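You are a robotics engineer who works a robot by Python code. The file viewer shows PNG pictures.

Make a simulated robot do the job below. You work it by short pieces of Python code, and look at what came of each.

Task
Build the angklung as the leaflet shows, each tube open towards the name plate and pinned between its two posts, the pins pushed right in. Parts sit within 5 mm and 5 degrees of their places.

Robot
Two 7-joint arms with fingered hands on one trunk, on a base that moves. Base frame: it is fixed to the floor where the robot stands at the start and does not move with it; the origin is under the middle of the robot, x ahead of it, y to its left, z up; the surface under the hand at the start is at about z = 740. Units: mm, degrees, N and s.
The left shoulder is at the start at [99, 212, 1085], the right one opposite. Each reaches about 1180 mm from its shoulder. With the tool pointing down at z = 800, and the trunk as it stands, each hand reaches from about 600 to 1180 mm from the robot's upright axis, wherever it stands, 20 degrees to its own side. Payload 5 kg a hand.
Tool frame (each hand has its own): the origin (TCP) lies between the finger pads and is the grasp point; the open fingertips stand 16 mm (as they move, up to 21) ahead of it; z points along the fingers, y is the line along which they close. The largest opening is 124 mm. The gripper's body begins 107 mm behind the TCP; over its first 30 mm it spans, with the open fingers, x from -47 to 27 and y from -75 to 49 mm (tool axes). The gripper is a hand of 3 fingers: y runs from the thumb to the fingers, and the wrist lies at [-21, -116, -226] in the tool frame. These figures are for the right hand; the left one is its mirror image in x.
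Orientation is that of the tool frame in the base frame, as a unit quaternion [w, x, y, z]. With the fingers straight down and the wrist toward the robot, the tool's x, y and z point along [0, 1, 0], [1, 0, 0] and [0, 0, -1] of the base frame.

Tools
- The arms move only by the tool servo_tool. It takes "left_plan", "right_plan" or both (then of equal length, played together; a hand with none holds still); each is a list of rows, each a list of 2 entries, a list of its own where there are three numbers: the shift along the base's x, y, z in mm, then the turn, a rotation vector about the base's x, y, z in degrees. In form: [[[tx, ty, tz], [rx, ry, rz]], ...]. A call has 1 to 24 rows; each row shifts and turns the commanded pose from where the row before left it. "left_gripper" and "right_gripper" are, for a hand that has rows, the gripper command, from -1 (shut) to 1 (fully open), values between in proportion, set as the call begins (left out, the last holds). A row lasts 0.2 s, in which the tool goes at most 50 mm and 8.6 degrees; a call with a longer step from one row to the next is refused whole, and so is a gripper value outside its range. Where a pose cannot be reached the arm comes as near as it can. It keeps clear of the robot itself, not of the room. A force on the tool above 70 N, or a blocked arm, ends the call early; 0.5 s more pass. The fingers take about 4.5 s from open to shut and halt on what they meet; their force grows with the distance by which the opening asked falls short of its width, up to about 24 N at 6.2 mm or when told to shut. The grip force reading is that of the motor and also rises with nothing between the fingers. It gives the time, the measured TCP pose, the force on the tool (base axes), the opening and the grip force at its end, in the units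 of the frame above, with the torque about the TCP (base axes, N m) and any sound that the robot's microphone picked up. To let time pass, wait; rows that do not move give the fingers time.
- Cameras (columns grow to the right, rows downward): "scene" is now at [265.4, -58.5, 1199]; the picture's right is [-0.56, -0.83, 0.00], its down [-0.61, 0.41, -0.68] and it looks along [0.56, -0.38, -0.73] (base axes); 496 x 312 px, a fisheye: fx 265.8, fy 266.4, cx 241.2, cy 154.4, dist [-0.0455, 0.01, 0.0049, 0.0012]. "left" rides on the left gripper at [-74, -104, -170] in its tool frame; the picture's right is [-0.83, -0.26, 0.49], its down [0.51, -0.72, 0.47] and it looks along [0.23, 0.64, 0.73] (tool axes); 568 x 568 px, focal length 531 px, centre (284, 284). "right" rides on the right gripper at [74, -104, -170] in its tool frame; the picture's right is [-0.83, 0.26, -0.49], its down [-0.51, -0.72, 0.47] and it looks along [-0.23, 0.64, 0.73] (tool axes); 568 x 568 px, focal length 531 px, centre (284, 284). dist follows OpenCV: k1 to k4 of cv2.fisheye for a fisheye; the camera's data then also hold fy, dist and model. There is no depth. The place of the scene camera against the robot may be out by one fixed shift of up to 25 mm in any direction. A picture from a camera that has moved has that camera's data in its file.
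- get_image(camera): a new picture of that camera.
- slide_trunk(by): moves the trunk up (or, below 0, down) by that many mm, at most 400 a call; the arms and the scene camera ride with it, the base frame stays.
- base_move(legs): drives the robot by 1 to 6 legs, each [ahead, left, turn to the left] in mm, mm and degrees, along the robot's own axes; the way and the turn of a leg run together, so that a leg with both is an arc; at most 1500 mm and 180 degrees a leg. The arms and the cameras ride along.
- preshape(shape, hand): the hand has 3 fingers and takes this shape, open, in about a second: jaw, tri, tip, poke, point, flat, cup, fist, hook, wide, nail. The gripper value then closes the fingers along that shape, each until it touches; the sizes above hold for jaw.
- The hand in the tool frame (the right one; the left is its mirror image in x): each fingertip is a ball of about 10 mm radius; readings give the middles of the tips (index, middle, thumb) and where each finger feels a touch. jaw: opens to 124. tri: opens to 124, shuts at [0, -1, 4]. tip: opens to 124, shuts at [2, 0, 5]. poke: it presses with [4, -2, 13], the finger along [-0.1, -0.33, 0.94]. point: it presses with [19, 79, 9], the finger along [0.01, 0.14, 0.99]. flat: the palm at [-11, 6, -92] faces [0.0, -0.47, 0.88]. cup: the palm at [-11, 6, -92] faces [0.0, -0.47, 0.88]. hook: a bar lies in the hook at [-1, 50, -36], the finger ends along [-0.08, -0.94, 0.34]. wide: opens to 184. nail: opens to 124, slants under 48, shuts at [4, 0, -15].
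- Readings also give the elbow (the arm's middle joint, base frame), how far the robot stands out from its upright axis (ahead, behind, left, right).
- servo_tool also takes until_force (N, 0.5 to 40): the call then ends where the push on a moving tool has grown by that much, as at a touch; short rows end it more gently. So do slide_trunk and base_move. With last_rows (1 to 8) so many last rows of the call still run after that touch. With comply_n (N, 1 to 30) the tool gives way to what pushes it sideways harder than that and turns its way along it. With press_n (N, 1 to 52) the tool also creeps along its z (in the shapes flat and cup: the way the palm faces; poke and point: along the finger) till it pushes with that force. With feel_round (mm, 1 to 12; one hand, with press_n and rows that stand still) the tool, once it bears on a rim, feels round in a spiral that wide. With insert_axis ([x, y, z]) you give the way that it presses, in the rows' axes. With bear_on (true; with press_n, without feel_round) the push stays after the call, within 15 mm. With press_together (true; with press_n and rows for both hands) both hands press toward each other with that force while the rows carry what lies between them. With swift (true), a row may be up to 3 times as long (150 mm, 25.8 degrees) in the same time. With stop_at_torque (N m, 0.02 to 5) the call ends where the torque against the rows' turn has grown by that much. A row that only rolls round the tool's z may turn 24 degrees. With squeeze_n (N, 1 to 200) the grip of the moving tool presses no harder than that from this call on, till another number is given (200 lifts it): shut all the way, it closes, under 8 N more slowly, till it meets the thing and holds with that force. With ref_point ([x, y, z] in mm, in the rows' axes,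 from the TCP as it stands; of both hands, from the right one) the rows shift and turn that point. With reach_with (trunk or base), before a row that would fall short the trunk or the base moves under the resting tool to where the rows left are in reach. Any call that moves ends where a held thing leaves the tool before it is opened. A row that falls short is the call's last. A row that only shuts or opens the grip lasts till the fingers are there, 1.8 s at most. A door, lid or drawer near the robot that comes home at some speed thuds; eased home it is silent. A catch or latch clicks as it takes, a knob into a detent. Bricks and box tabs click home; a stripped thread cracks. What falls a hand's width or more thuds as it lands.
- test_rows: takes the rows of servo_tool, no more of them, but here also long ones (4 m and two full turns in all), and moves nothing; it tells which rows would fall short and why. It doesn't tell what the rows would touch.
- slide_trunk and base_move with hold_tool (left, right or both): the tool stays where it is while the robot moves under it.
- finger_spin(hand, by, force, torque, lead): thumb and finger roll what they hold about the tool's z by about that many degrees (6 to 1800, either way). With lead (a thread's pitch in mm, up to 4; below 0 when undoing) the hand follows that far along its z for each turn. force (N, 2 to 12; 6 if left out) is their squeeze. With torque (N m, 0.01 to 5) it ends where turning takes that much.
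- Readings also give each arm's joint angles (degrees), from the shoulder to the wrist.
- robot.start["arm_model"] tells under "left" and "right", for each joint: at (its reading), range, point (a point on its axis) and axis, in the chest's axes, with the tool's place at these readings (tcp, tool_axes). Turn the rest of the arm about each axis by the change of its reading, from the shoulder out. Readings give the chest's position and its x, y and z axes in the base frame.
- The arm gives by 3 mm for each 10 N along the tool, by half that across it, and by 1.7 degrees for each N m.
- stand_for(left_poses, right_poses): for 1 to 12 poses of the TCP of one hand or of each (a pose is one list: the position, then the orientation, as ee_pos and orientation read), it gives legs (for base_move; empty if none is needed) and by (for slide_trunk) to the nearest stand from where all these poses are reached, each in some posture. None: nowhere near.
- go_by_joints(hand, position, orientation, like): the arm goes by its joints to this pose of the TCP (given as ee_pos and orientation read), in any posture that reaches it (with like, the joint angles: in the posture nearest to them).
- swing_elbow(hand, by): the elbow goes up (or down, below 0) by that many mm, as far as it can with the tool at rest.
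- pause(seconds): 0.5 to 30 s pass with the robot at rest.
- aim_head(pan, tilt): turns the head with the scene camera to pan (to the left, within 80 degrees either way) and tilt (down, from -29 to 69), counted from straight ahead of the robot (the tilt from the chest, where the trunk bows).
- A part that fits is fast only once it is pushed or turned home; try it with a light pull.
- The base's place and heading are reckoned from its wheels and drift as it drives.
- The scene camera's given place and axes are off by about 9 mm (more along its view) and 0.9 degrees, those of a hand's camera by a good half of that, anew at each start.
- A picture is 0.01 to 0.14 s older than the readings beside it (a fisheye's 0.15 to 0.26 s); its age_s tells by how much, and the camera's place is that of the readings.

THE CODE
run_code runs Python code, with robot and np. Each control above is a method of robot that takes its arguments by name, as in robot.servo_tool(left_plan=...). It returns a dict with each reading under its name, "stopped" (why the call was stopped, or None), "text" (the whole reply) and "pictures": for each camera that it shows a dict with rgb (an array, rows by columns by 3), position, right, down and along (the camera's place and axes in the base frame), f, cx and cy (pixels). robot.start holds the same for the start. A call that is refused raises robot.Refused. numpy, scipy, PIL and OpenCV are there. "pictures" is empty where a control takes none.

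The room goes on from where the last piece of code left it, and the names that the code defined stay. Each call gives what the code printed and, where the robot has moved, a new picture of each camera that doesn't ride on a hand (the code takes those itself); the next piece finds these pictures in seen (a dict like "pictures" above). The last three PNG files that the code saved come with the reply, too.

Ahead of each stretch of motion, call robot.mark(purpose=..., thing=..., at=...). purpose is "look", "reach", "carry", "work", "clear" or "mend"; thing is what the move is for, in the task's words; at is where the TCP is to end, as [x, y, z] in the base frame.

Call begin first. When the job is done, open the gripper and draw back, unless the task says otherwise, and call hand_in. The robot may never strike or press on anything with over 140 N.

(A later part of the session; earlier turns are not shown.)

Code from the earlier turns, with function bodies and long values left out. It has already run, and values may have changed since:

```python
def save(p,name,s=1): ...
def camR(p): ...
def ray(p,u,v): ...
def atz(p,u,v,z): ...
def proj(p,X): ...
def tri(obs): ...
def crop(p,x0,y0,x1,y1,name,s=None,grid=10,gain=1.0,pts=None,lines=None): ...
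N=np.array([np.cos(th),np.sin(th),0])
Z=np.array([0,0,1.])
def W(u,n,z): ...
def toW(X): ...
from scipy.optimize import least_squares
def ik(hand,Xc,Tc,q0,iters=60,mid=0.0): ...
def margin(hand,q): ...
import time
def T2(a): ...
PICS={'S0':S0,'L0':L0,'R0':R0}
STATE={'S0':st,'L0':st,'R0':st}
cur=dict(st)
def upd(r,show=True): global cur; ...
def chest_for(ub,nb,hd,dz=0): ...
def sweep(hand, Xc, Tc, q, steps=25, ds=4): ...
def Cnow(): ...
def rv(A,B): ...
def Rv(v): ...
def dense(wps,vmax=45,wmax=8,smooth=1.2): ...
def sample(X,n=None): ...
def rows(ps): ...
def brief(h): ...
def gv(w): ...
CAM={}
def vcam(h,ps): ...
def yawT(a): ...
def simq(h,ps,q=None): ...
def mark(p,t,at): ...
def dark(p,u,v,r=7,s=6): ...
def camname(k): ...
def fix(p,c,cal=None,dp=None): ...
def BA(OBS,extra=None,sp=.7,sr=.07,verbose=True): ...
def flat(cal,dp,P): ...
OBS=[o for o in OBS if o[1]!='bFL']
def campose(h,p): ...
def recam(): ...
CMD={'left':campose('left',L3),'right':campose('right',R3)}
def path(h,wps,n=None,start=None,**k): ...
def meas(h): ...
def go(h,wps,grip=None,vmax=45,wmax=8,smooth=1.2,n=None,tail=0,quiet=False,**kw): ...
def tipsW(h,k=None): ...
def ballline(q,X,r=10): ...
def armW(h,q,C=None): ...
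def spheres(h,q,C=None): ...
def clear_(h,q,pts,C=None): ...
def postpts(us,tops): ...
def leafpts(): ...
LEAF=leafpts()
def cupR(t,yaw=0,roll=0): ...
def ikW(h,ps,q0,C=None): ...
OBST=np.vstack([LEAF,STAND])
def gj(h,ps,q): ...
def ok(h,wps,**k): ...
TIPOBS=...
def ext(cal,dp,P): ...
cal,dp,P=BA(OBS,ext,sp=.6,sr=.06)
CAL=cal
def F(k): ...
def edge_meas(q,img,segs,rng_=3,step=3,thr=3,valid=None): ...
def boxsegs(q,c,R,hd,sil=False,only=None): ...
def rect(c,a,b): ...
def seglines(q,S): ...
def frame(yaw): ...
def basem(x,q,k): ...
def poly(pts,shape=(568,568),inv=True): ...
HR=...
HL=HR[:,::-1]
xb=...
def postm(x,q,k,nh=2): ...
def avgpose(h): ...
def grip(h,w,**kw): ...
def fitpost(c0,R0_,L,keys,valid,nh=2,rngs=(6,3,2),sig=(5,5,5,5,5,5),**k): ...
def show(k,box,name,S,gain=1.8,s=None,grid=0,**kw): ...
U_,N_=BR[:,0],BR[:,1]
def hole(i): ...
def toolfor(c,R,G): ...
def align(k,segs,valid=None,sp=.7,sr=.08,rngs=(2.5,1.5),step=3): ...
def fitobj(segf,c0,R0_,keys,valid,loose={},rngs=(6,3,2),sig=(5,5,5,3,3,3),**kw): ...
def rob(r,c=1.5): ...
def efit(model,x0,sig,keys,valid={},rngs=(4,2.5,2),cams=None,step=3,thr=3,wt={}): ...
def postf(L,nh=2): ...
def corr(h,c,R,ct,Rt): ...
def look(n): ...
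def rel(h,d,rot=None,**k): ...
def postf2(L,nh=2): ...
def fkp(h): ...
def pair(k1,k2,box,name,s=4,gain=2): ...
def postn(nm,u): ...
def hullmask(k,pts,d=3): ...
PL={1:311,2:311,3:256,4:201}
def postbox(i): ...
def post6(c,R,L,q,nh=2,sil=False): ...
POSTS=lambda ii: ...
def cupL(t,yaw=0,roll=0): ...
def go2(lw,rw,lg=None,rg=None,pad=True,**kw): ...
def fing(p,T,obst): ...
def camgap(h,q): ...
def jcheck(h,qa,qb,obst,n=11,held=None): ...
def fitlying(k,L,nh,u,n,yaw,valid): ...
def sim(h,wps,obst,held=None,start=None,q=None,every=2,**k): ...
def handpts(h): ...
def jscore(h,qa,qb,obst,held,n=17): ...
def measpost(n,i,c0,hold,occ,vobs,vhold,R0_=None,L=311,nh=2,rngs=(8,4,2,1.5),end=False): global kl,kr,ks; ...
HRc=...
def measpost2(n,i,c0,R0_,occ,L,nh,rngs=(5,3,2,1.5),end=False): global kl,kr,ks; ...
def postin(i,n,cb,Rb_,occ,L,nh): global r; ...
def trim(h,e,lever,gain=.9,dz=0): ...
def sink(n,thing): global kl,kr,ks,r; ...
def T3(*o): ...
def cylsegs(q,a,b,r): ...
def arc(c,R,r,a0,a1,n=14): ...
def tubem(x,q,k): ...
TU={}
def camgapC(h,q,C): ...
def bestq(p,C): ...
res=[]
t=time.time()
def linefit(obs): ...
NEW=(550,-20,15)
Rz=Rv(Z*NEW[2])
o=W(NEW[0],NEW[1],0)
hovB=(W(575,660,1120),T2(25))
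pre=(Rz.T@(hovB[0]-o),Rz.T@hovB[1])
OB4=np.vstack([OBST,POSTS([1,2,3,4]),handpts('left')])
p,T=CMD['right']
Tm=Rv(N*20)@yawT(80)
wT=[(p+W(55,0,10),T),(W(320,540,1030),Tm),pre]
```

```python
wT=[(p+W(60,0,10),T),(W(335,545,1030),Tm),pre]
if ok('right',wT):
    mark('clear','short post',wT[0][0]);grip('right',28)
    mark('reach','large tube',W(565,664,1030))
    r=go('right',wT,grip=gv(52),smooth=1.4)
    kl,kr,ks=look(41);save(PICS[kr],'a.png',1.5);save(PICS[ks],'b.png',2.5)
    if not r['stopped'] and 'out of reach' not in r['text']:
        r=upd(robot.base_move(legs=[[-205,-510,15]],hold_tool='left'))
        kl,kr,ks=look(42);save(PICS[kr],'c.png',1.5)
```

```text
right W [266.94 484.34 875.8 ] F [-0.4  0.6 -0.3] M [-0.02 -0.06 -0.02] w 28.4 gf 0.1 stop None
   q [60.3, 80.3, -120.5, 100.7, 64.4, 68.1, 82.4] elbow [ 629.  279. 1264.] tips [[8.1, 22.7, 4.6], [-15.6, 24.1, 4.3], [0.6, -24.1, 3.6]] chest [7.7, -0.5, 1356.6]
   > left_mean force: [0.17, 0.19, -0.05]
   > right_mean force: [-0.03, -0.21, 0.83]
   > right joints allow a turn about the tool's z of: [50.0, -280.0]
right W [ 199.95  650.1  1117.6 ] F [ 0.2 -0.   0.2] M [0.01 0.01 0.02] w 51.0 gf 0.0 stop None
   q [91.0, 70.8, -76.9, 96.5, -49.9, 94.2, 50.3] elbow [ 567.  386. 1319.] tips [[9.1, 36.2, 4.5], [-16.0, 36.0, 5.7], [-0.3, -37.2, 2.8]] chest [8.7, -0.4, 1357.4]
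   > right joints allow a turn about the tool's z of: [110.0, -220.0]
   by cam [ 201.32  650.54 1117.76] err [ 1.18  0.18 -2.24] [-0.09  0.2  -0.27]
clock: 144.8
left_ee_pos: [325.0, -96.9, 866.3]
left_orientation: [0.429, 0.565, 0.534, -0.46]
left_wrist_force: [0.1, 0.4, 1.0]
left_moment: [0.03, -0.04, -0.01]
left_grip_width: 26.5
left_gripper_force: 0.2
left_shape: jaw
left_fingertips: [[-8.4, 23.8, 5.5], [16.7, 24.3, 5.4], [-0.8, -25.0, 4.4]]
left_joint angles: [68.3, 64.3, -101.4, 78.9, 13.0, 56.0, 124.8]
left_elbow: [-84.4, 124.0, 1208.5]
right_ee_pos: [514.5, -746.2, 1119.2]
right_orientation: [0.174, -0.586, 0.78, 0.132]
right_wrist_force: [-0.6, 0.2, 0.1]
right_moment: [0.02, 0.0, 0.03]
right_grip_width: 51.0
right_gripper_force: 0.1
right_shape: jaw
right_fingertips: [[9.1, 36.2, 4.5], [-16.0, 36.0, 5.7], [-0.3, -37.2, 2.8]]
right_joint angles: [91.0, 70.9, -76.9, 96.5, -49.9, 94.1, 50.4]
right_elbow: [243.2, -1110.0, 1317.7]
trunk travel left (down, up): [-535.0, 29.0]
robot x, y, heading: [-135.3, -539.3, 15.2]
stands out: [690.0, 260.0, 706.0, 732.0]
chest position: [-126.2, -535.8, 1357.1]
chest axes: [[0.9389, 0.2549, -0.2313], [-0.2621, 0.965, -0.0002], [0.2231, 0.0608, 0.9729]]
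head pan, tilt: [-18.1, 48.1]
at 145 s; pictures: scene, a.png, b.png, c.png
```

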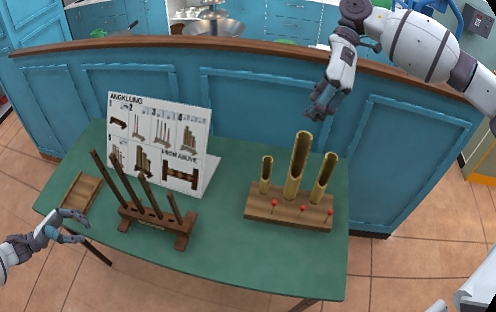

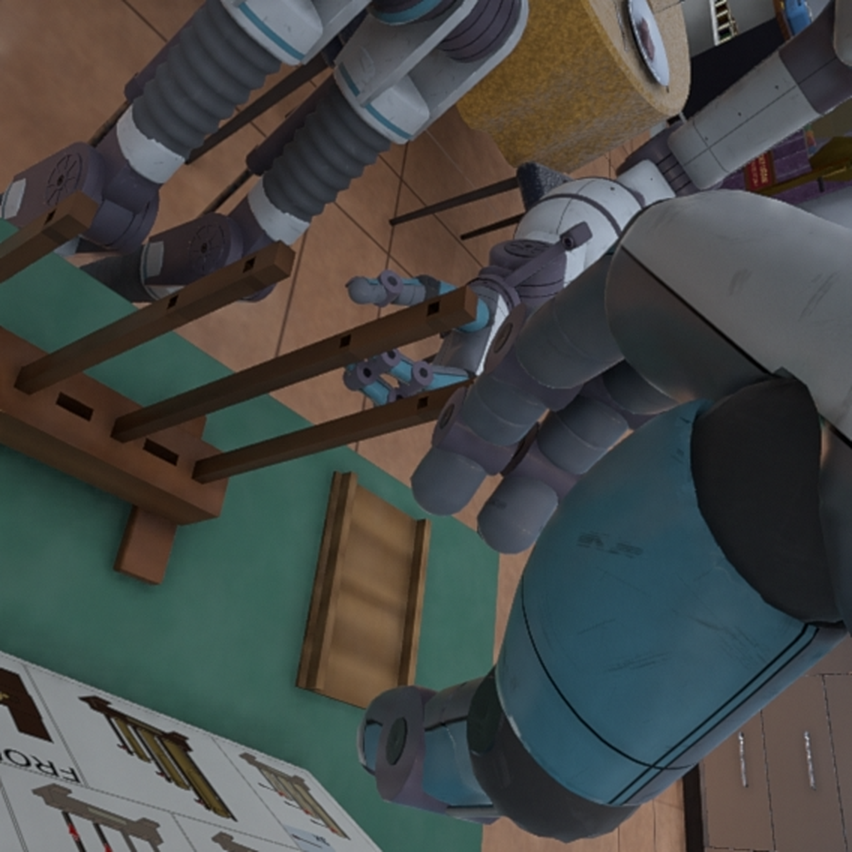

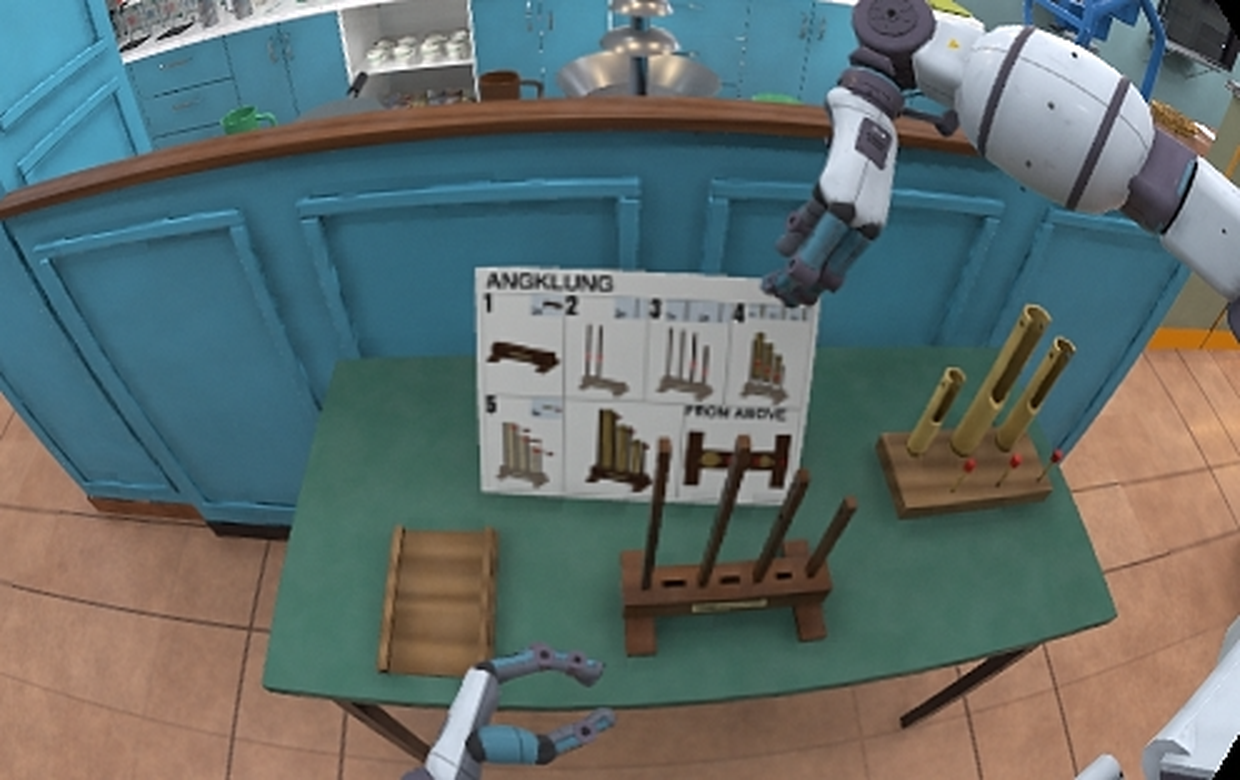

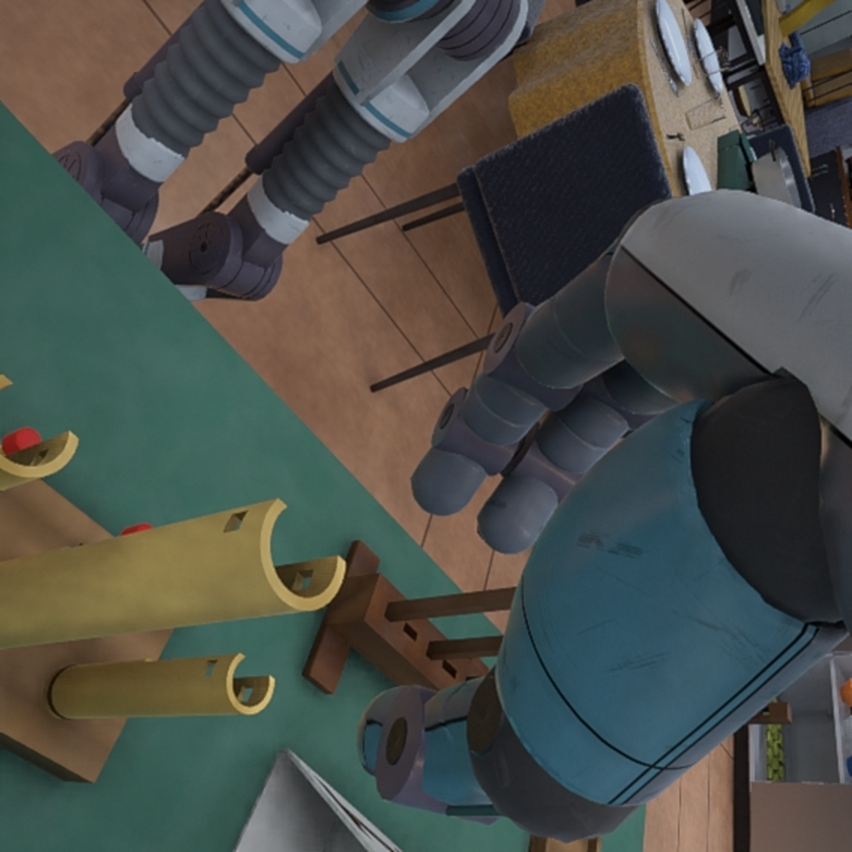

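```python
def snap(cam,name):
    p=robot.get_image(camera=cam)['pictures'][cam];p['hd']=cur['robot x, y, heading'][2]-.2;PICS[name]=p;STATE[name]=dict(cur);return p
for k in PICS: PICS[k]['hd']=STATE[k]['robot x, y, heading'][2]-.2
def fix(p,c,cal=None,dp=None):
    cal=cal or CAL;R=camR(p);m=cal[c];o=p['position']+R@m[:3]+(Rv(Z*p['hd'])@cal['shift'] if c=='scene' else 0);R=R@Rv(m[3:])
    if dp is not None: o=o+dp[:3];R=Rv(dp[3:])@R
    q=dict(p);q.update(position=o,right=R[:,0],down=R[:,1],along=R[:,2]);return q
CMD={h:avgpose(h) for h in('left','right')}
XB_OLD=xb.copy()
def framesegs(xb_,tilts,q,k,depth=38,which=(1,2,3,4)):
    R=frame(xb_[3]);c=W(*xb_[:3]);S=basem(xb_,0,0)
    for i in(1,2,3,4):
        if i in which:
            for j in range(4): S[4*(i-1)+j]=(None,None)
    for i in(1,2,3,4):
        Rp=Rv(R[:,0]*tilts[2*i-2]+R[:,1]*tilts[2*i-1])@np.stack([Z,R[:,1],-R[:,0]],1);h=c+R[:,0]*xb_[4]*(i-2.5);L=PL[i]-depth
        s=post6(h+Rp[:,0]*L/2,Rp,L,q,(2 if i<4 else 1) if k[0]!='S' else 0,sil=k[0]=='S')
        S+=s if i in which else [(None,None)]*len(s)
    return S
TI=np.zeros(8)
for k,nm in(('L42','a.png'),('R42','b.png')): show(k,(0,0,568,568),nm,framesegs(xb,TI,F(k),k),s=2,gain=1.4)
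show('S42',(70,130,360,270),'c.png',framesegs(xb,TI,F('S42'),'S'),s=5,gain=1.4)
```

```text
at 145 s; pictures: a.png, b.png, c.png
```

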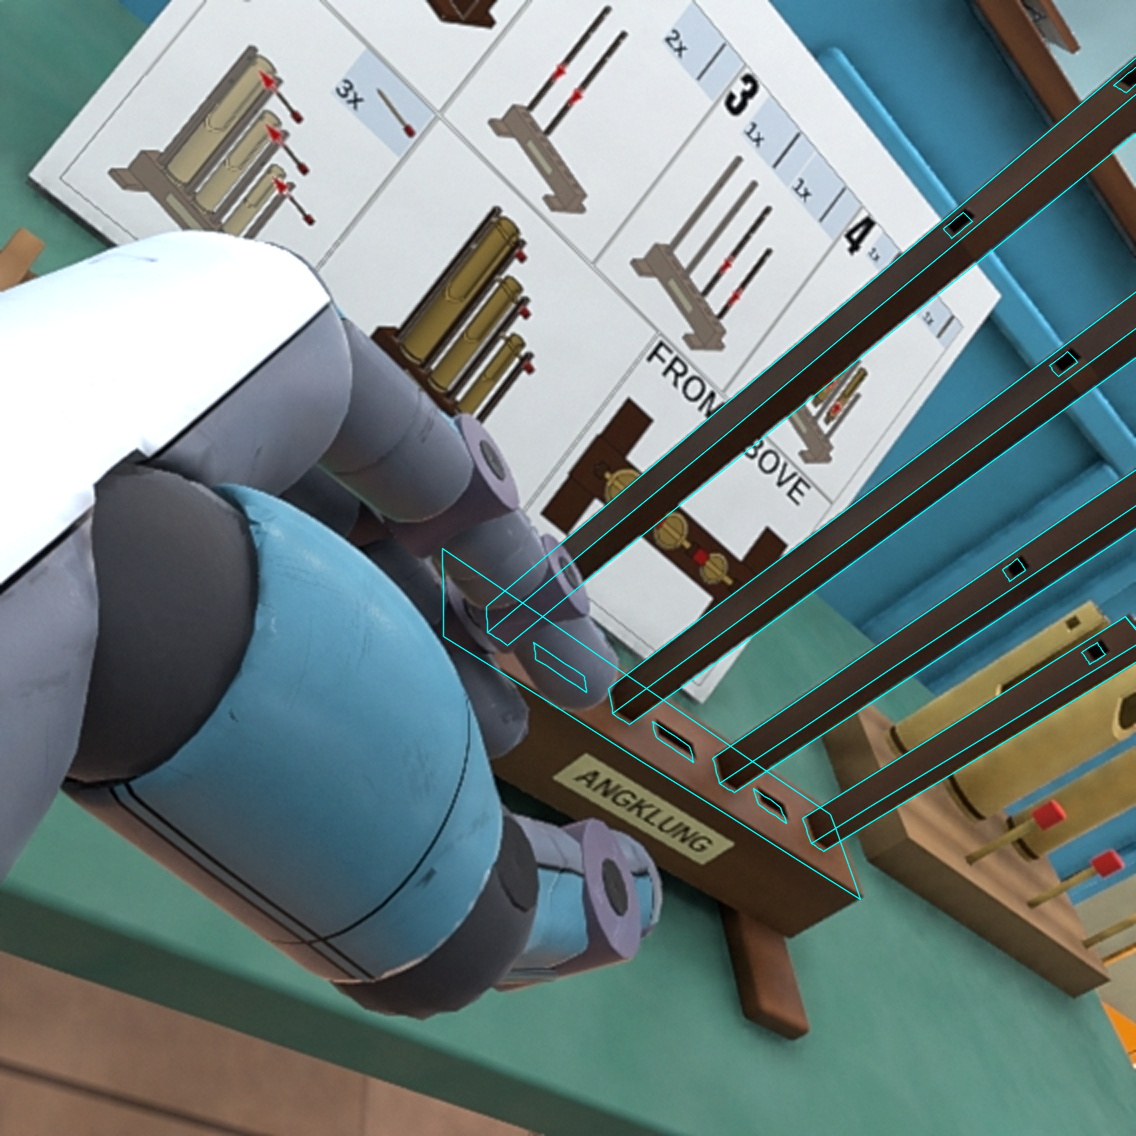

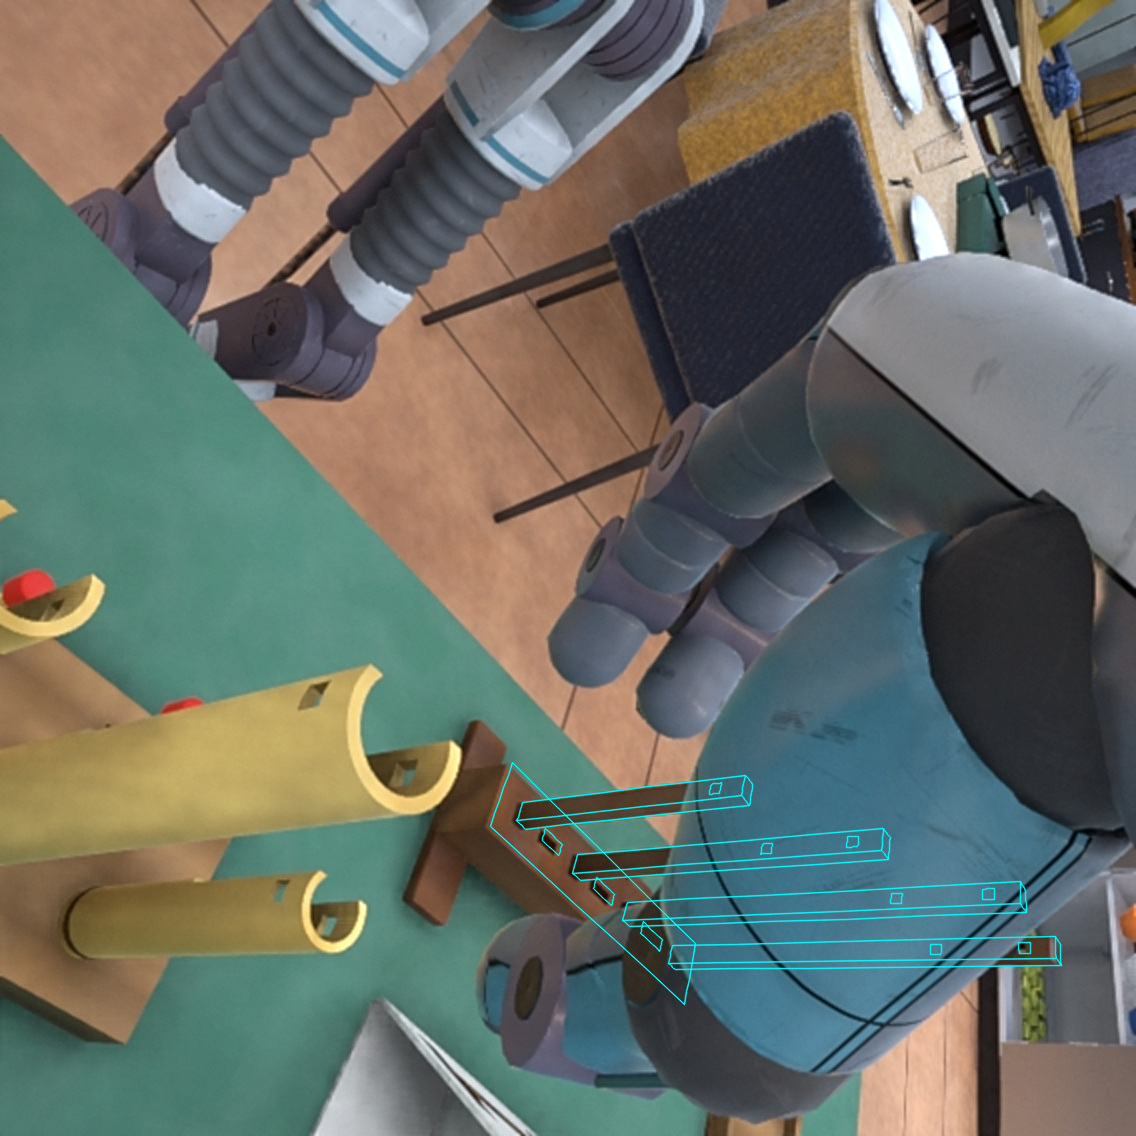

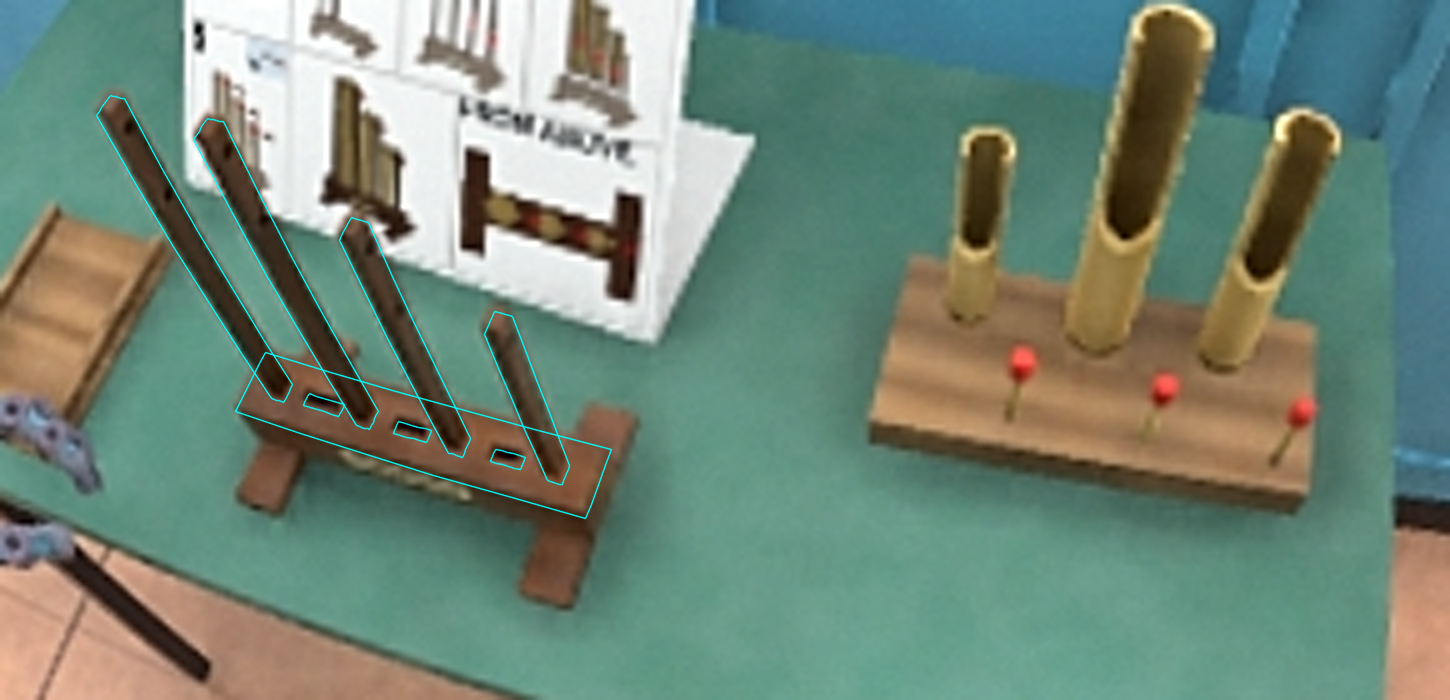

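```python
HRo=poly([(568,130),(470,118),(410,140),(325,200),(262,320),(275,352),(320,378),(335,385),(325,445),(260,447),(230,490),(245,545),(370,568),(500,480),(568,425)])
ED={}
def collect(k,which,valid):
    S=framesegs(xb,TI,F(k),k,which=which)
    m=np.ones(PICS[k]['rgb'].shape[:2],bool) if valid is None else valid
    if k[0]=='S': align(k,S,m,rngs=(1.2,1),step=2,sp=1.5,sr=.15)
    else: align(k,S,m,rngs=(4,2.5,1.5),sp=1,sr=.15)
    e=edge_meas(F(k),PICS[k]['rgb'],framesegs(xb,TI,F(k),k,which=which),1 if k[0]=='S' else 2.5,3 if k[0]=='S' else 6,2,m);ED[k]=(which,e)
for k in('R2','R3','R6'): collect(k,(),HR)
collect('S3',(),None);collect('S1',(),None);collect('S0',(),None);collect('L27',(1,2),HL)
for k,v in(('L41',HL),('L42',HL),('R41',HRo),('R42',HRo),('S41',None),('S42',None)): collect(k,(1,2,3,4),v)
collect('R38',(1,2,3),HRc&hullmask('R38',[a+Z*40 for a in postbox(4)]+postbox(4),12))
ks_=list(ED);NEWK={'L42','R42','S42'}
OBS2=[o for o in OBS if o[1][0] in 'ABCDl' or o[1]=='stFL'];ns=sorted({o[1] for o in OBS2});ks_+=sorted({o[0] for o in OBS2}-set(ks_))
def un(x):
    cal=dict(scene=x[:6],left=x[6:12],right=x[12:18],shift=x[18:21]);b=XB_OLD.copy();b[:5]=x[21:26];b2=b.copy();b2[[0,1,3]]+=x[26:29]
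    return cal,b,b2,x[29:37],x[37],dict(zip(ks_,x[38:38+6*len(ks_)].reshape(-1,6))),dict(zip(ns,x[38+6*len(ks_):].reshape(-1,3)))
def f(x):
    cal,b,b2,ti,dep,dp,Pp=un(x);r=[]
    for k in ks_:
        q=fix(PICS[k],camname(k),cal,dp[k])
        if k in ED:
            wh,m=ED[k];key=(k,(b2 if k in NEWK else b).tobytes(),ti.tobytes(),dep)
            if key not in cache:
                S=framesegs(b2 if k in NEWK else b,ti,Q0[k],k,dep,wh);z3=np.zeros(3);ii=m[:,0].astype(int)
                A=np.array([s[0] if s[0] is not None else z3 for s in S])[ii];B=np.array([s[1] if s[0] is not None else z3 for s in S])[ii];cache[key]=A+(B-A)*m[:,1:2]
            r.append(rob(((proj(q,cache[key])-m[:,2:4])*m[:,4:6]).sum(1)/.3)*.4)
        o=[o for o in OBS2 if o[0]==k]
        if o:r.append(((proj(q,[Pp[a[1]] for a in o])-np.array([a[2:4] for a in o]))/np.array([a[4] for a in o])[:,None]).ravel())
        r.append(dp[k]/np.array([.7]*3+[.06]*3))
    r+=[cal['scene']/[6,6,9,.6,.6,.6],cal['left']/[3,3,5,.35,.35,.35],cal['right']/[3,3,5,.35,.35,.35],cal['shift']/14,ti/.5]
    for k,h,kk,i,u,v in TIPOBS: r.append((proj(fix(PICS[k],camname(k),cal,dp[k] if k!=kk and k in dp else None),TW[(h,kk)][i])[0]-[u,v])/(3. if k==kk else 1.2))
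    z=np.array([Pp[n][2] for n in ns if n[0] in'ABCD']);r.append((z-z.mean())/.1)
    return np.concatenate(r)
cache={};Q0={k:F(k) for k in ks_};TW={(h,kk):tipsW(h,kk) for _,h,kk,*_2 in TIPOBS}
x0=np.r_[CAL['scene'],CAL['left'],CAL['right'],CAL['shift'],xb[:5],0,0,0,TI,38,np.zeros(6*len(ks_)),np.ravel([P[n] for n in ns])]
t=time.time();s=least_squares(f,x0,max_nfev=25);cal,b,b2,ti,dep,dp,Pp=un(s.x);print(time.time()-t,2*s.cost,len(s.fun))
for c in cal:print(c,cal[c],CAL[c])
print(b[:5],b2[:5],ti,dep);[print(k,dp[k]) for k in dp];print(Pp['A1'])
```

```text
R2 align [-0.55 -0.51  0.    0.07 -0.02  0.02] 383 0.11450826153823306
R3 align [ 0.48  0.25 -1.01  0.08  0.    0.04] 199 0.09668562341791845
R6 align [-0.5  -0.11  0.42 -0.14 -0.04  0.03] 266 0.11791562932000053
S3 align [-0.02  0.14  0.02  0.03 -0.02 -0.03] 120 0.1664923819890949
S1 align [ 0.06 -0.2   0.01 -0.01 -0.03 -0.02] 126 0.12553935083468265
S0 align [ 0.32  0.49 -0.07  0.03  0.   -0.03] 220 0.07864157912948894
L27 align [-0.85  1.07  0.62  0.21 -0.02  0.04] 890 0.11693660633766617
L41 align [-1.24  0.1   0.33  0.29  0.06  0.21] 1302 0.12393238969488593
L42 align [-0.4  -0.43 -0.04  0.19  0.11  0.03] 1310 0.1219369077228818
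R41 align [-0.02 -1.94 -0.31  0.37  0.02 -0.01] 901 0.10799637284704022
R42 align [-0.61  0.16  0.5   0.19  0.11 -0.08] 206 0.12856738472635276
S41 align [-1.06  1.41  0.49 -0.06 -0.02  0.04] 291 0.16279798660843706
S42 align [-5.13 -1.58  0.14 -0.03 -0.08 -0.02] 287 0.08496911438922634
R38 align [ 0.89 -0.82 -0.42 -0.09  0.03  0.07] 1178 0.10044438499328145
6.907495737075806 405.7305489759451 4520
scene [-1.38 -0.86 -1.48 -0.57  0.83  0.4 ] [ 1.65 -1.72 -0.34 -0.59  0.83  0.42]
left [ 0.22  2.41 -6.14 -0.32 -0.39  0.05] [-1.3   2.75 -5.11 -0.25 -0.03  0.02]
right [-2.07 -3.4  -2.91 -0.29  0.5   0.68] [-1.65 -2.96 -2.25 -0.26  0.34  0.72]
shift [  4.06 -15.12   6.85] [  4.67 -12.1    7.  ]
[164.81 485.9  794.69  -0.85  66.08] [163.95 486.58 794.69  -0.74  66.08] [-0.03 -0.   -0.03  0.   -0.03 -0.04  0.08 -0.06] 37.69680450221016
R2 [-0.7   0.01 -0.14  0.01  0.04 -0.01]
R3 [ 0.19  0.21 -0.75 -0.01  0.02  0.02]
R6 [-0.38 -0.13  0.05  0.02  0.01  0.03]
S3 [ 0.24 -0.01  0.07  0.   -0.03 -0.  ]
S1 [ 0.03 -0.12  0.2  -0.02 -0.01  0.  ]
S0 [ 0.16  0.1  -0.14  0.03 -0.01 -0.02]
L27 [-0.44  0.66  0.43  0.01 -0.03 -0.03]
L41 [-0.23 -0.06 -0.23  0.06 -0.    0.04]
L42 [ 0.41 -0.3  -0.36 -0.01  0.06  0.02]
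R41 [-0.4  -0.15  0.54  0.05 -0.01 -0.01]
R42 [ 0.13  0.62  0.72  0.08  0.03 -0.04]
S41 [ 0.18  0.17  0.14  0.   -0.01  0.01]
S42 [-0.54 -0.32 -0.26 -0.04  0.05  0.  ]
R38 [ 0.67 -0.3  -0.19 -0.01 -0.01 -0.01]
L0 [-0.13  0.08 -0.12  0.    0.01  0.  ]
L2 [-0.72 -0.02 -0.05 -0.    0.04 -0.02]
L3 [-0.62 -0.26 -0.37  0.02  0.04 -0.02]
L5 [ 0.93  0.31  0.33  0.01 -0.03  0.01]
R0 [ 0.41  0.15  0.51  0.02 -0.03 -0.  ]
R1 [-0.19  0.15 -0.14  0.01  0.01  0.01]
R4 [-0.02 -0.06  0.04 -0.    0.    0.  ]
[ 560.03 -111.59  767.8 ]
at 145 s; pictures: none, as the robot has not moved
```

```python
CAL=cal;DP=dict(dp);xb=b2.copy();BR=frame(xb[3]);BC=W(*xb[:3]);U_,N_=BR[:,0],BR[:,1];UP=np.stack([Z,N_,-U_],1);UP2=np.stack([Z,-N_,U_],1)
recam()
print('s near',T3(('L7',351.8,392),('L27',535.5,309.7),('L22',397.2,383.2),('S0',373,76.6)))
print('b near',T3(('L7',453,358.5),('S0',404.6,38),('S1',346.8,105)))
print('b corner left',T3(('L7',469.3,355.7),('R0',477.7,499.5)),'right',T3(('L7',477,367),('R42',186,332)))
print('s corners',T3(('R0',188.5,431),('R42',182,451)),T3(('R0',227.7,467),('R42',161,435.5)))
print('m corner',T3(('L7',459.5,416.5),('R42',4,250.5)))
crop(PICS['R42'],140,320,240,420,'a.png',gain=1.2,s=11)
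crop(PICS['R42'],125,425,195,485,'b.png',gain=1.2,s=12)
crop(PICS['R42'],0,240,70,330,'c.png',gain=1.2,s=10)
```

```text
left 41 [ -73.76 -103.02 -170.48] [0.77 0.75 0.86]
right 42 [  73.79 -103.98 -171.  ] [1.02 1.16 0.85]
s near (array([467.58, 665.89, 917.43]), array([1.3, 0.7, 0.4, 0.9]))
b near (array([ 545.48,  664.86, 1028.42]), array([1.8, 1.5, 0.7]))
b corner left (array([ 547.  ,  654.46, 1044.63]), array([0.6, 0.6])) right (array([ 586.67,  657.45, 1044.19]), array([1.3, 1.3]))
s corners (array([469.99, 658.74, 932.67]), array([0.6, 0.6])) (array([494.94, 658.64, 933.66]), array([1.5, 1.5]))
m corner (array([666.94, 655.62, 987.95]), array([1., 1.]))
at 145 s; pictures: a.png, b.png, c.png
```

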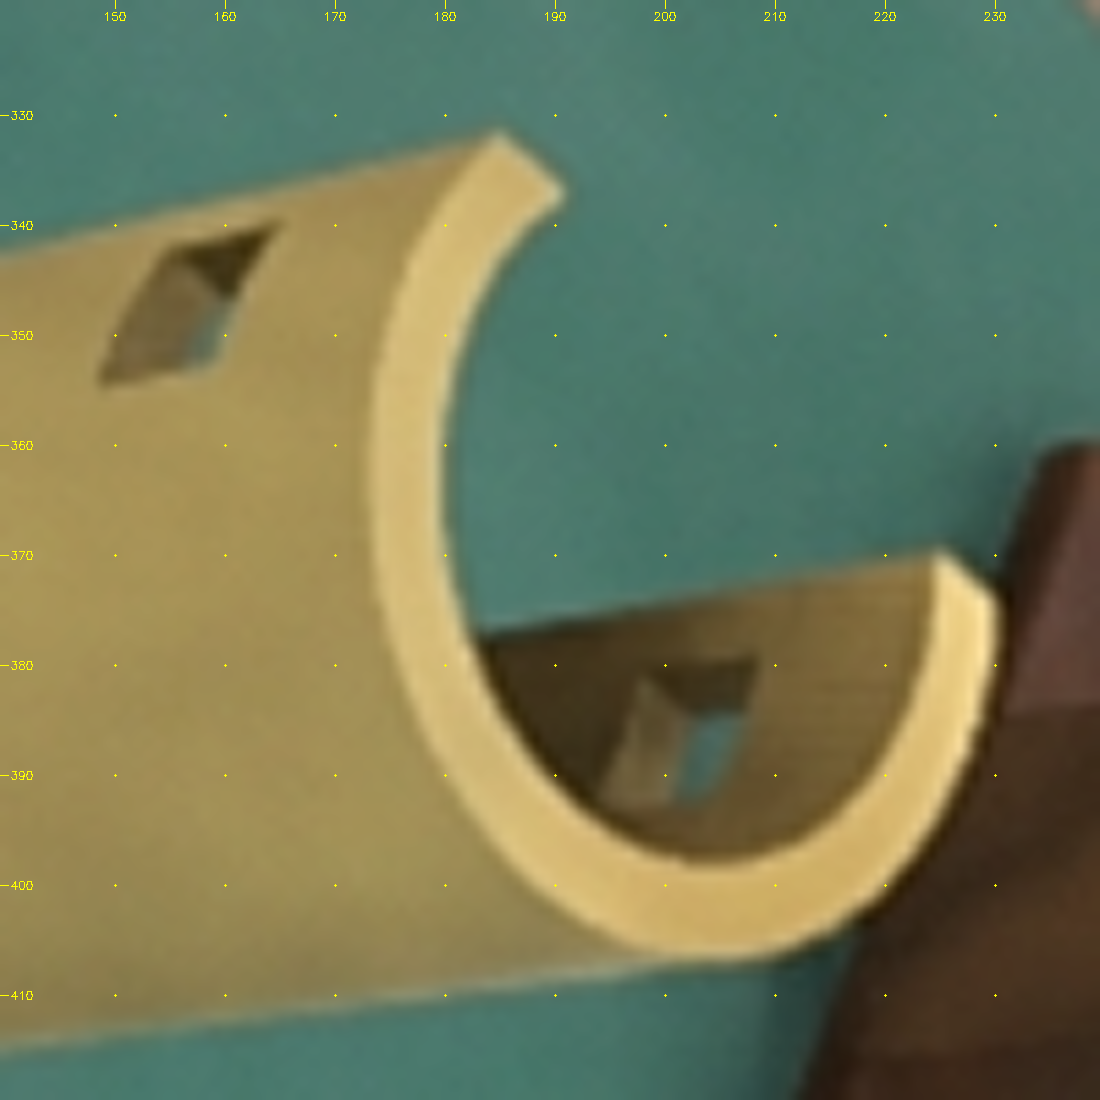

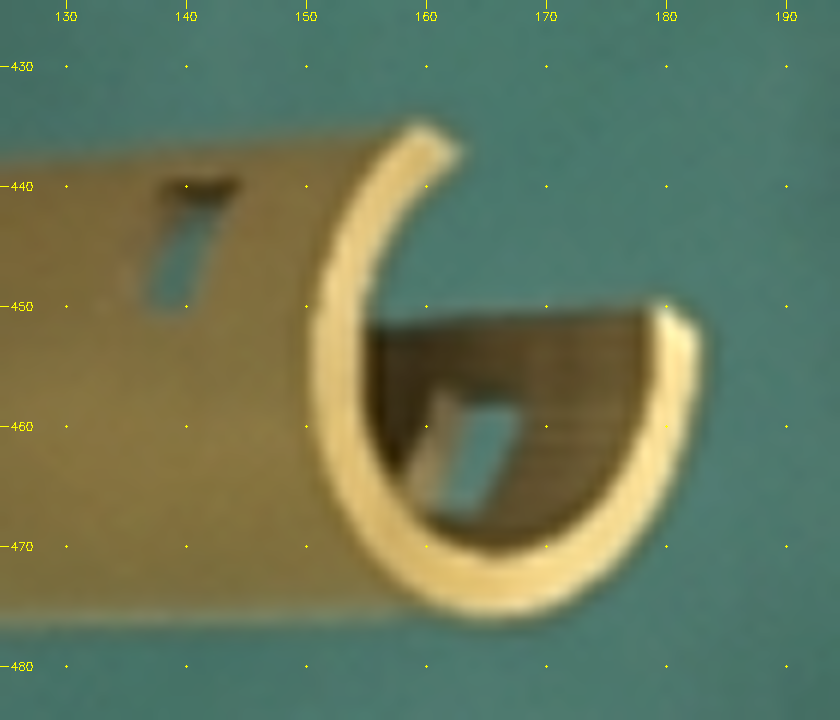

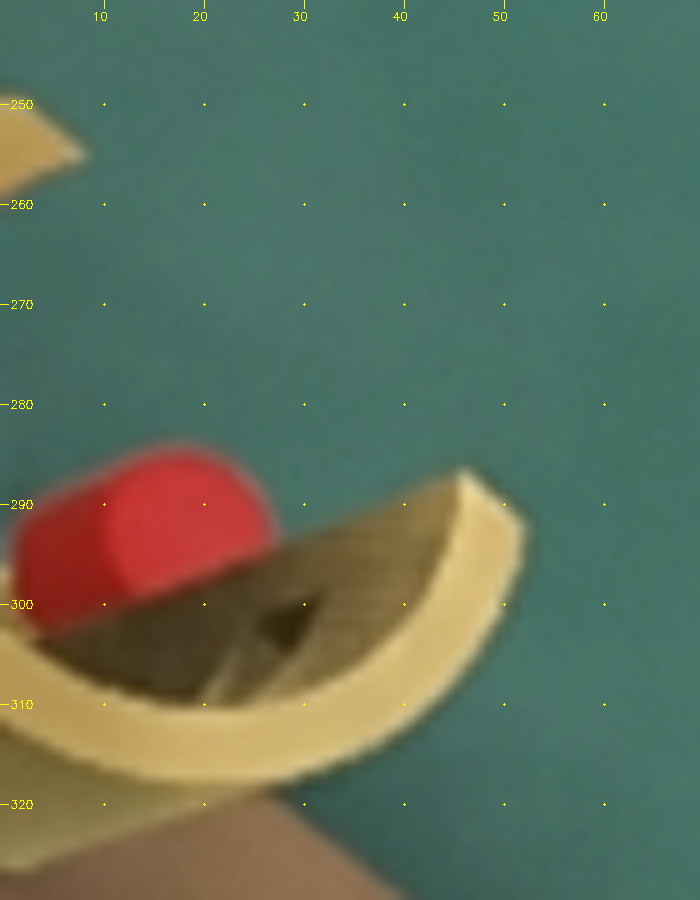

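```python
def circ(Pp):
    A=np.c_[2*Pp[:,:2],np.ones(len(Pp))];x=np.linalg.lstsq(A,(Pp[:,:2]**2).sum(1),rcond=None)[0];return x[:2],np.sqrt(x[2]+x[:2]@x[:2])
q=F('R42')
for nm,z,outer,inner in(('b',1043.5,[(184.7,331.3),(173.2,362),(180,392),(205,407),(224.5,396.5),(230.3,374)],[(191,337),(179.7,362),(187,386.3),(204,398),(220,389),(224.3,369.3)]),
   ('s',933.3,[(159.3,434.3),(150.3,454),(166,476),(179,466.7),(183,452)],[(163.2,437.2),(154.5,454),(166,470.8),(179,449.3)]),
   ('m',988.3,[(2.5,249.3),(0,312),(21,317.7),(44,308.5),(52.2,291.7)],[(8.7,255.2),(21,310.3),(40,302.5),(45.5,286.3)])):
    O=np.array([toW(atz(q,*a,z)) for a in outer]);I=np.array([toW(atz(q,*a,z)) for a in inner]);print(nm,circ(O),circ(I),O[[0,-1],:2].round(1).tolist(),I[[0,-1],:2].round(1).tolist())
print(T3(('R0',477.7,499.5),('R42',230.3,374)),T3(('R0',487.7,508.3),('R42',224.3,369.3)),T3(('R0',188.5,431),('R42',183,452)),T3(('R0',227.7,467),('R42',159.3,434.3)))
```

```text
b (array([567.06, 666.78]), np.float64(21.306301988318985)) (array([567.28, 666.59]), np.float64(16.541475265772004)) [[586.9, 658.6], [547.6, 658.7]] [[581.9, 658.5], [552.9, 659.1]]
s (array([482.13, 667.41]), np.float64(15.397236161576158)) (array([482.09, 667.42]), np.float64(11.833559308622032)) [[495.2, 659.5], [468.7, 659.5]] [[491.0, 659.5], [473.3, 659.7]]
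m (array([651.85, 665.43]), np.float64(17.955611599675414)) (array([651.89, 665.35]), np.float64(14.248291601203013)) [[667.6, 656.9], [635.6, 657.5]] [[663.7, 657.3], [640.1, 657.6]]
(array([ 547.75,  657.48, 1042.78]), array([1., 1.])) (array([ 552.72,  657.76, 1042.5 ]), array([0.9, 0.9])) (array([469.61, 658.87, 933.21]), array([1.1, 1.1])) (array([495.55, 658.61, 932.7 ]), array([0.9, 0.9]))
at 145 s; pictures: none, as the robot has not moved
```

```python
TB={'b':dict(R=21.2,Ri=16.5,cut=8,top=W(567.2,666.2,1043)),'m':dict(R=18,Ri=14.2,cut=8,top=W(651.8,665,988)),'s':dict(R=15.3,Ri=11.8,cut=7.9,top=W(482.2,667.1,933))}
def tubegrasp(nm,tilt,depth=15,top=None,yaw=-.6):
    t=TB[nm];T=Rv(Z*yaw)@T2(tilt);c=(t['top'] if top is None else top)-Z*depth+N*(t['R']-t['cut'])/2
    return c-T@np.array([-3.6,0,4.5]),T
def tubesegs(nm,top,R,q,k,L=271):
    # R columns: along the pin, toward the back, up
    t=TB[nm];r,ri,cut=t['R'],t['Ri'],t['cut'];S=cylsegs(q,top-R[:,2]*(L-8),top-R[:,2]*L*.52,r)
    if k[0]=='R':
        a=np.degrees(np.arcsin(cut/r));b=np.degrees(np.arcsin(cut/ri));S+=arc(top,R,r,-a,180+a,16)+arc(top,R,ri,-b,180+b,16)
        for sg in(-1,1):S.append((top+R@[sg*np.sqrt(r*r-cut*cut),-cut,0],top+R@[sg*np.sqrt(ri*ri-cut*cut),-cut,0]))
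    return S
gB=tubegrasp('b',8);w=[(gB[0]+Z*45,gB[1]),gB]
STAND=np.array([W(u,n,z) for u,n,t in((482,667,933),(652,665,988),(521,590,842),(605,589,842),(689,588,842)) for z in np.linspace(770,t,12)])
OB4=np.vstack([LEAF,STAND,POSTS([1,2,3,4]),handpts('left')])
sim('right',w,OB4,vmax=25,every=2)
if ok('right',w+[(gB[0]+Z*80,gB[1])]):
    mark('reach','large tube',gB[0])
    r=go('right',w,grip=gv(42),vmax=25,wmax=6,smooth=2,tail=1)
    kl,kr,ks=look(43);print(toW(tipsW('right')))
    show(kr,(150,250,420,520),'a.png',tubesegs('b',TB['b']['top'],frame(-.6),F(kr),kr),gain=1.3,s=4)
    show(ks,(260,90,380,230),'b.png',None,gain=1.3,s=7)
```

```text
0 [ 576.  700. 1118.] [ 91.  71. -77.  97. -50.  94.  50.] e 0 el [1001.  541. 1320.] arm 188 fing 123 cam 43
2 [ 574.  686. 1097.] [ 92.  68. -79.  98. -55.  96.  58.] e 0 el [ 984.  553. 1317.] arm 175 fing 103 cam 32
4 [ 571.  673. 1060.] [ 91.  66. -82.  99. -59.  97.  64.] e 0 el [ 964.  564. 1309.] arm 149 fing 76 cam 24
6 [ 571.  673. 1032.] [ 89.  65. -83.  98. -60.  95.  62.] e 0 el [ 962.  564. 1300.] arm 123 fing 60 cam 28
right W [ 571.95  672.29 1032.9 ] F [ 0.5 -0.2  0.4] M [ 0.02  0.02 -0.04] w 42.1 gf 0.0 stop None
   q [88.5, 65.4, -81.9, 98.3, -60.3, 95.3, 62.2] elbow [ 965.  562. 1297.] tips [[9.4, 31.1, 5.4], [-16.9, 29.3, 4.9], [0.6, -31.8, 3.3]] chest [-126.4, -536.1, 1357.1]
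   > right joints allow a turn about the tool's z of: [110.0, -240.0]
   by cam [ 572.29  671.93 1032.27] err [ 0.9  -0.82  0.32] [-0.03  0.23 -0.25]
[[ 580.08  641.1  1026.16]
 [ 554.15  643.22 1030.41]
 [ 572.47  704.1  1029.61]]
at 147 s; pictures: scene, a.png, b.png
```

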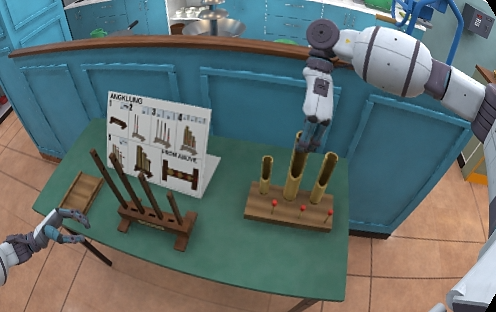

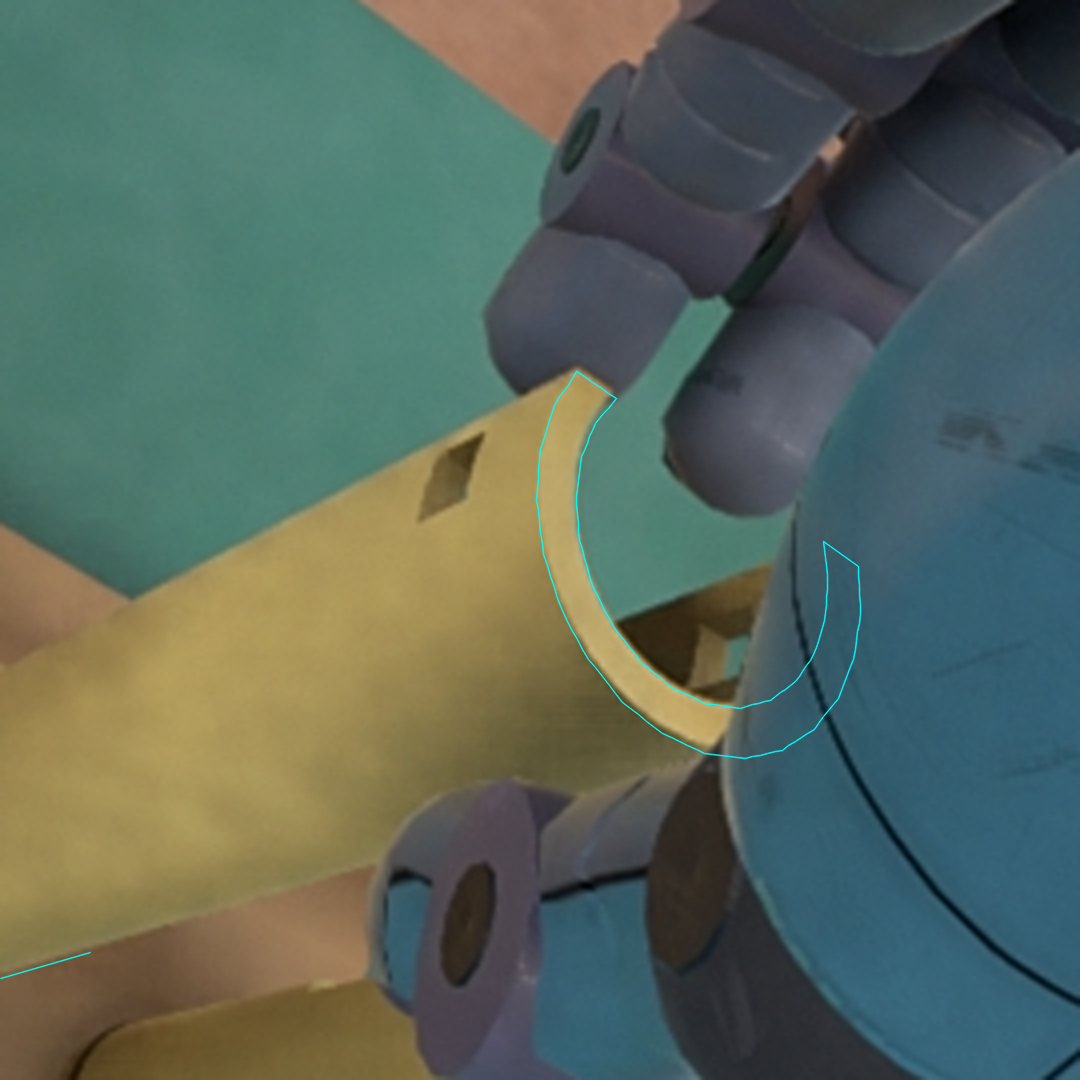

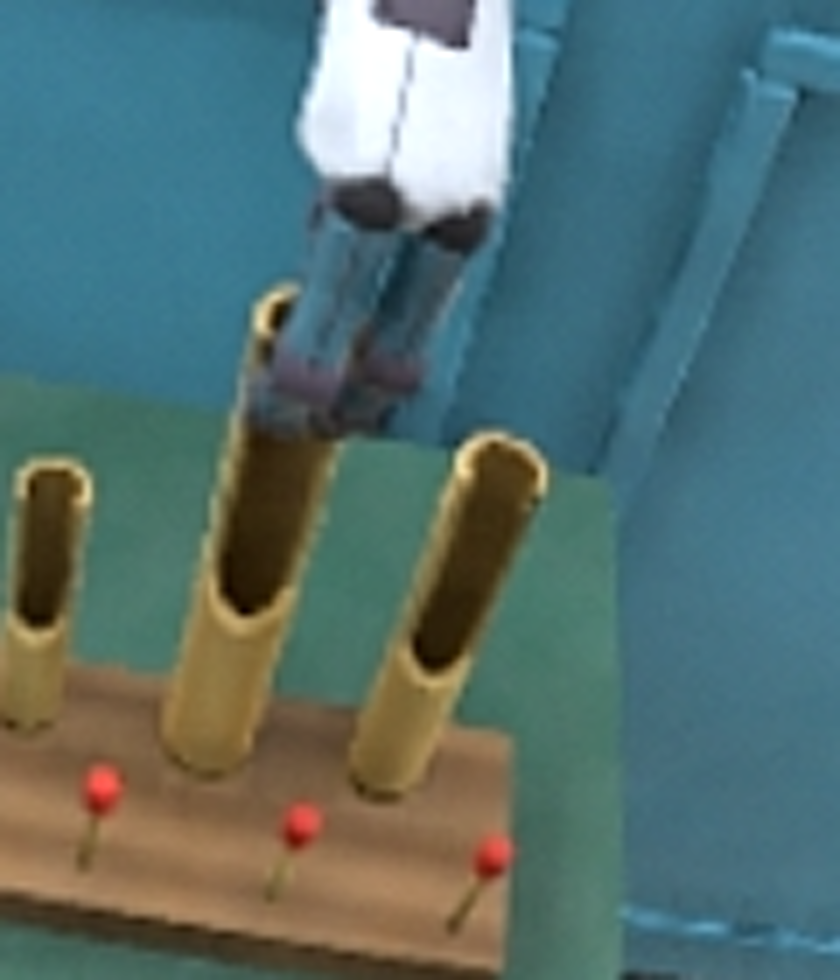

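```python
r=grip('right',31)
r=grip('right',0,squeeze_n=14)
kl,kr,ks=look(44);print(toW(tipsW('right')))
show(kr,(150,250,420,520),'a.png',tubesegs('b',TB['b']['top'],frame(-.6),F(kr),kr),gain=1.3,s=4)
show(kr,(0,0,568,568),'b.png',tubesegs('b',TB['b']['top'],frame(-.6),F(kr),kr),gain=1.3,s=2)
```

```text
right W [ 572.14  672.35 1032.6 ] F [-0.3 -0.2  0.3] M [0.04 0.01 0.02] w 29.7 gf 0.1 stop None
   q [88.5, 65.4, -81.9, 98.3, -60.3, 95.3, 62.2] elbow [ 965.  562. 1297.] tips [[8.7, 24.9, 4.7], [-15.9, 25.1, 4.1], [-0.5, -24.6, 3.3]] chest [-126.4, -536.3, 1357.1]
   > left_mean force: [-0.02, -0.23, -0.13]
   > right_mean force: [0.24, -0.03, 0.1]
   > right joints allow a turn about the tool's z of: [110.0, -240.0]
right W [ 572.26  672.28 1032.4 ] F [-0.5 -1.  -0.4] M [-0.02 -0.02  0.01] w 21.7 gf 14.5 stop None
   q [88.5, 65.4, -81.9, 98.2, -60.3, 95.3, 62.3] elbow [ 963.  560. 1296.] tips [[9.0, 19.3, 5.4], [-16.4, 19.2, 4.9], [0.3, -22.2, 2.8]] chest [-126.4, -536.3, 1357.1]
   > left_mean force: [-0.16, -0.19, 0.05]
   > right_mean force: [-0.3, -0.06, 0.01]
   > right_touch: [[9.4, 12.0, 5.2], [-19.5, 14.2, 4.7], [-2.6, -14.8, 2.6]]
   > right joints allow a turn about the tool's z of: [110.0, -240.0]
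[[ 580.09  652.86 1025.76]
 [ 555.04  653.34 1029.91]
 [ 572.5   694.48 1029.59]]
at 149 s; pictures: scene, a.png, b.png
```

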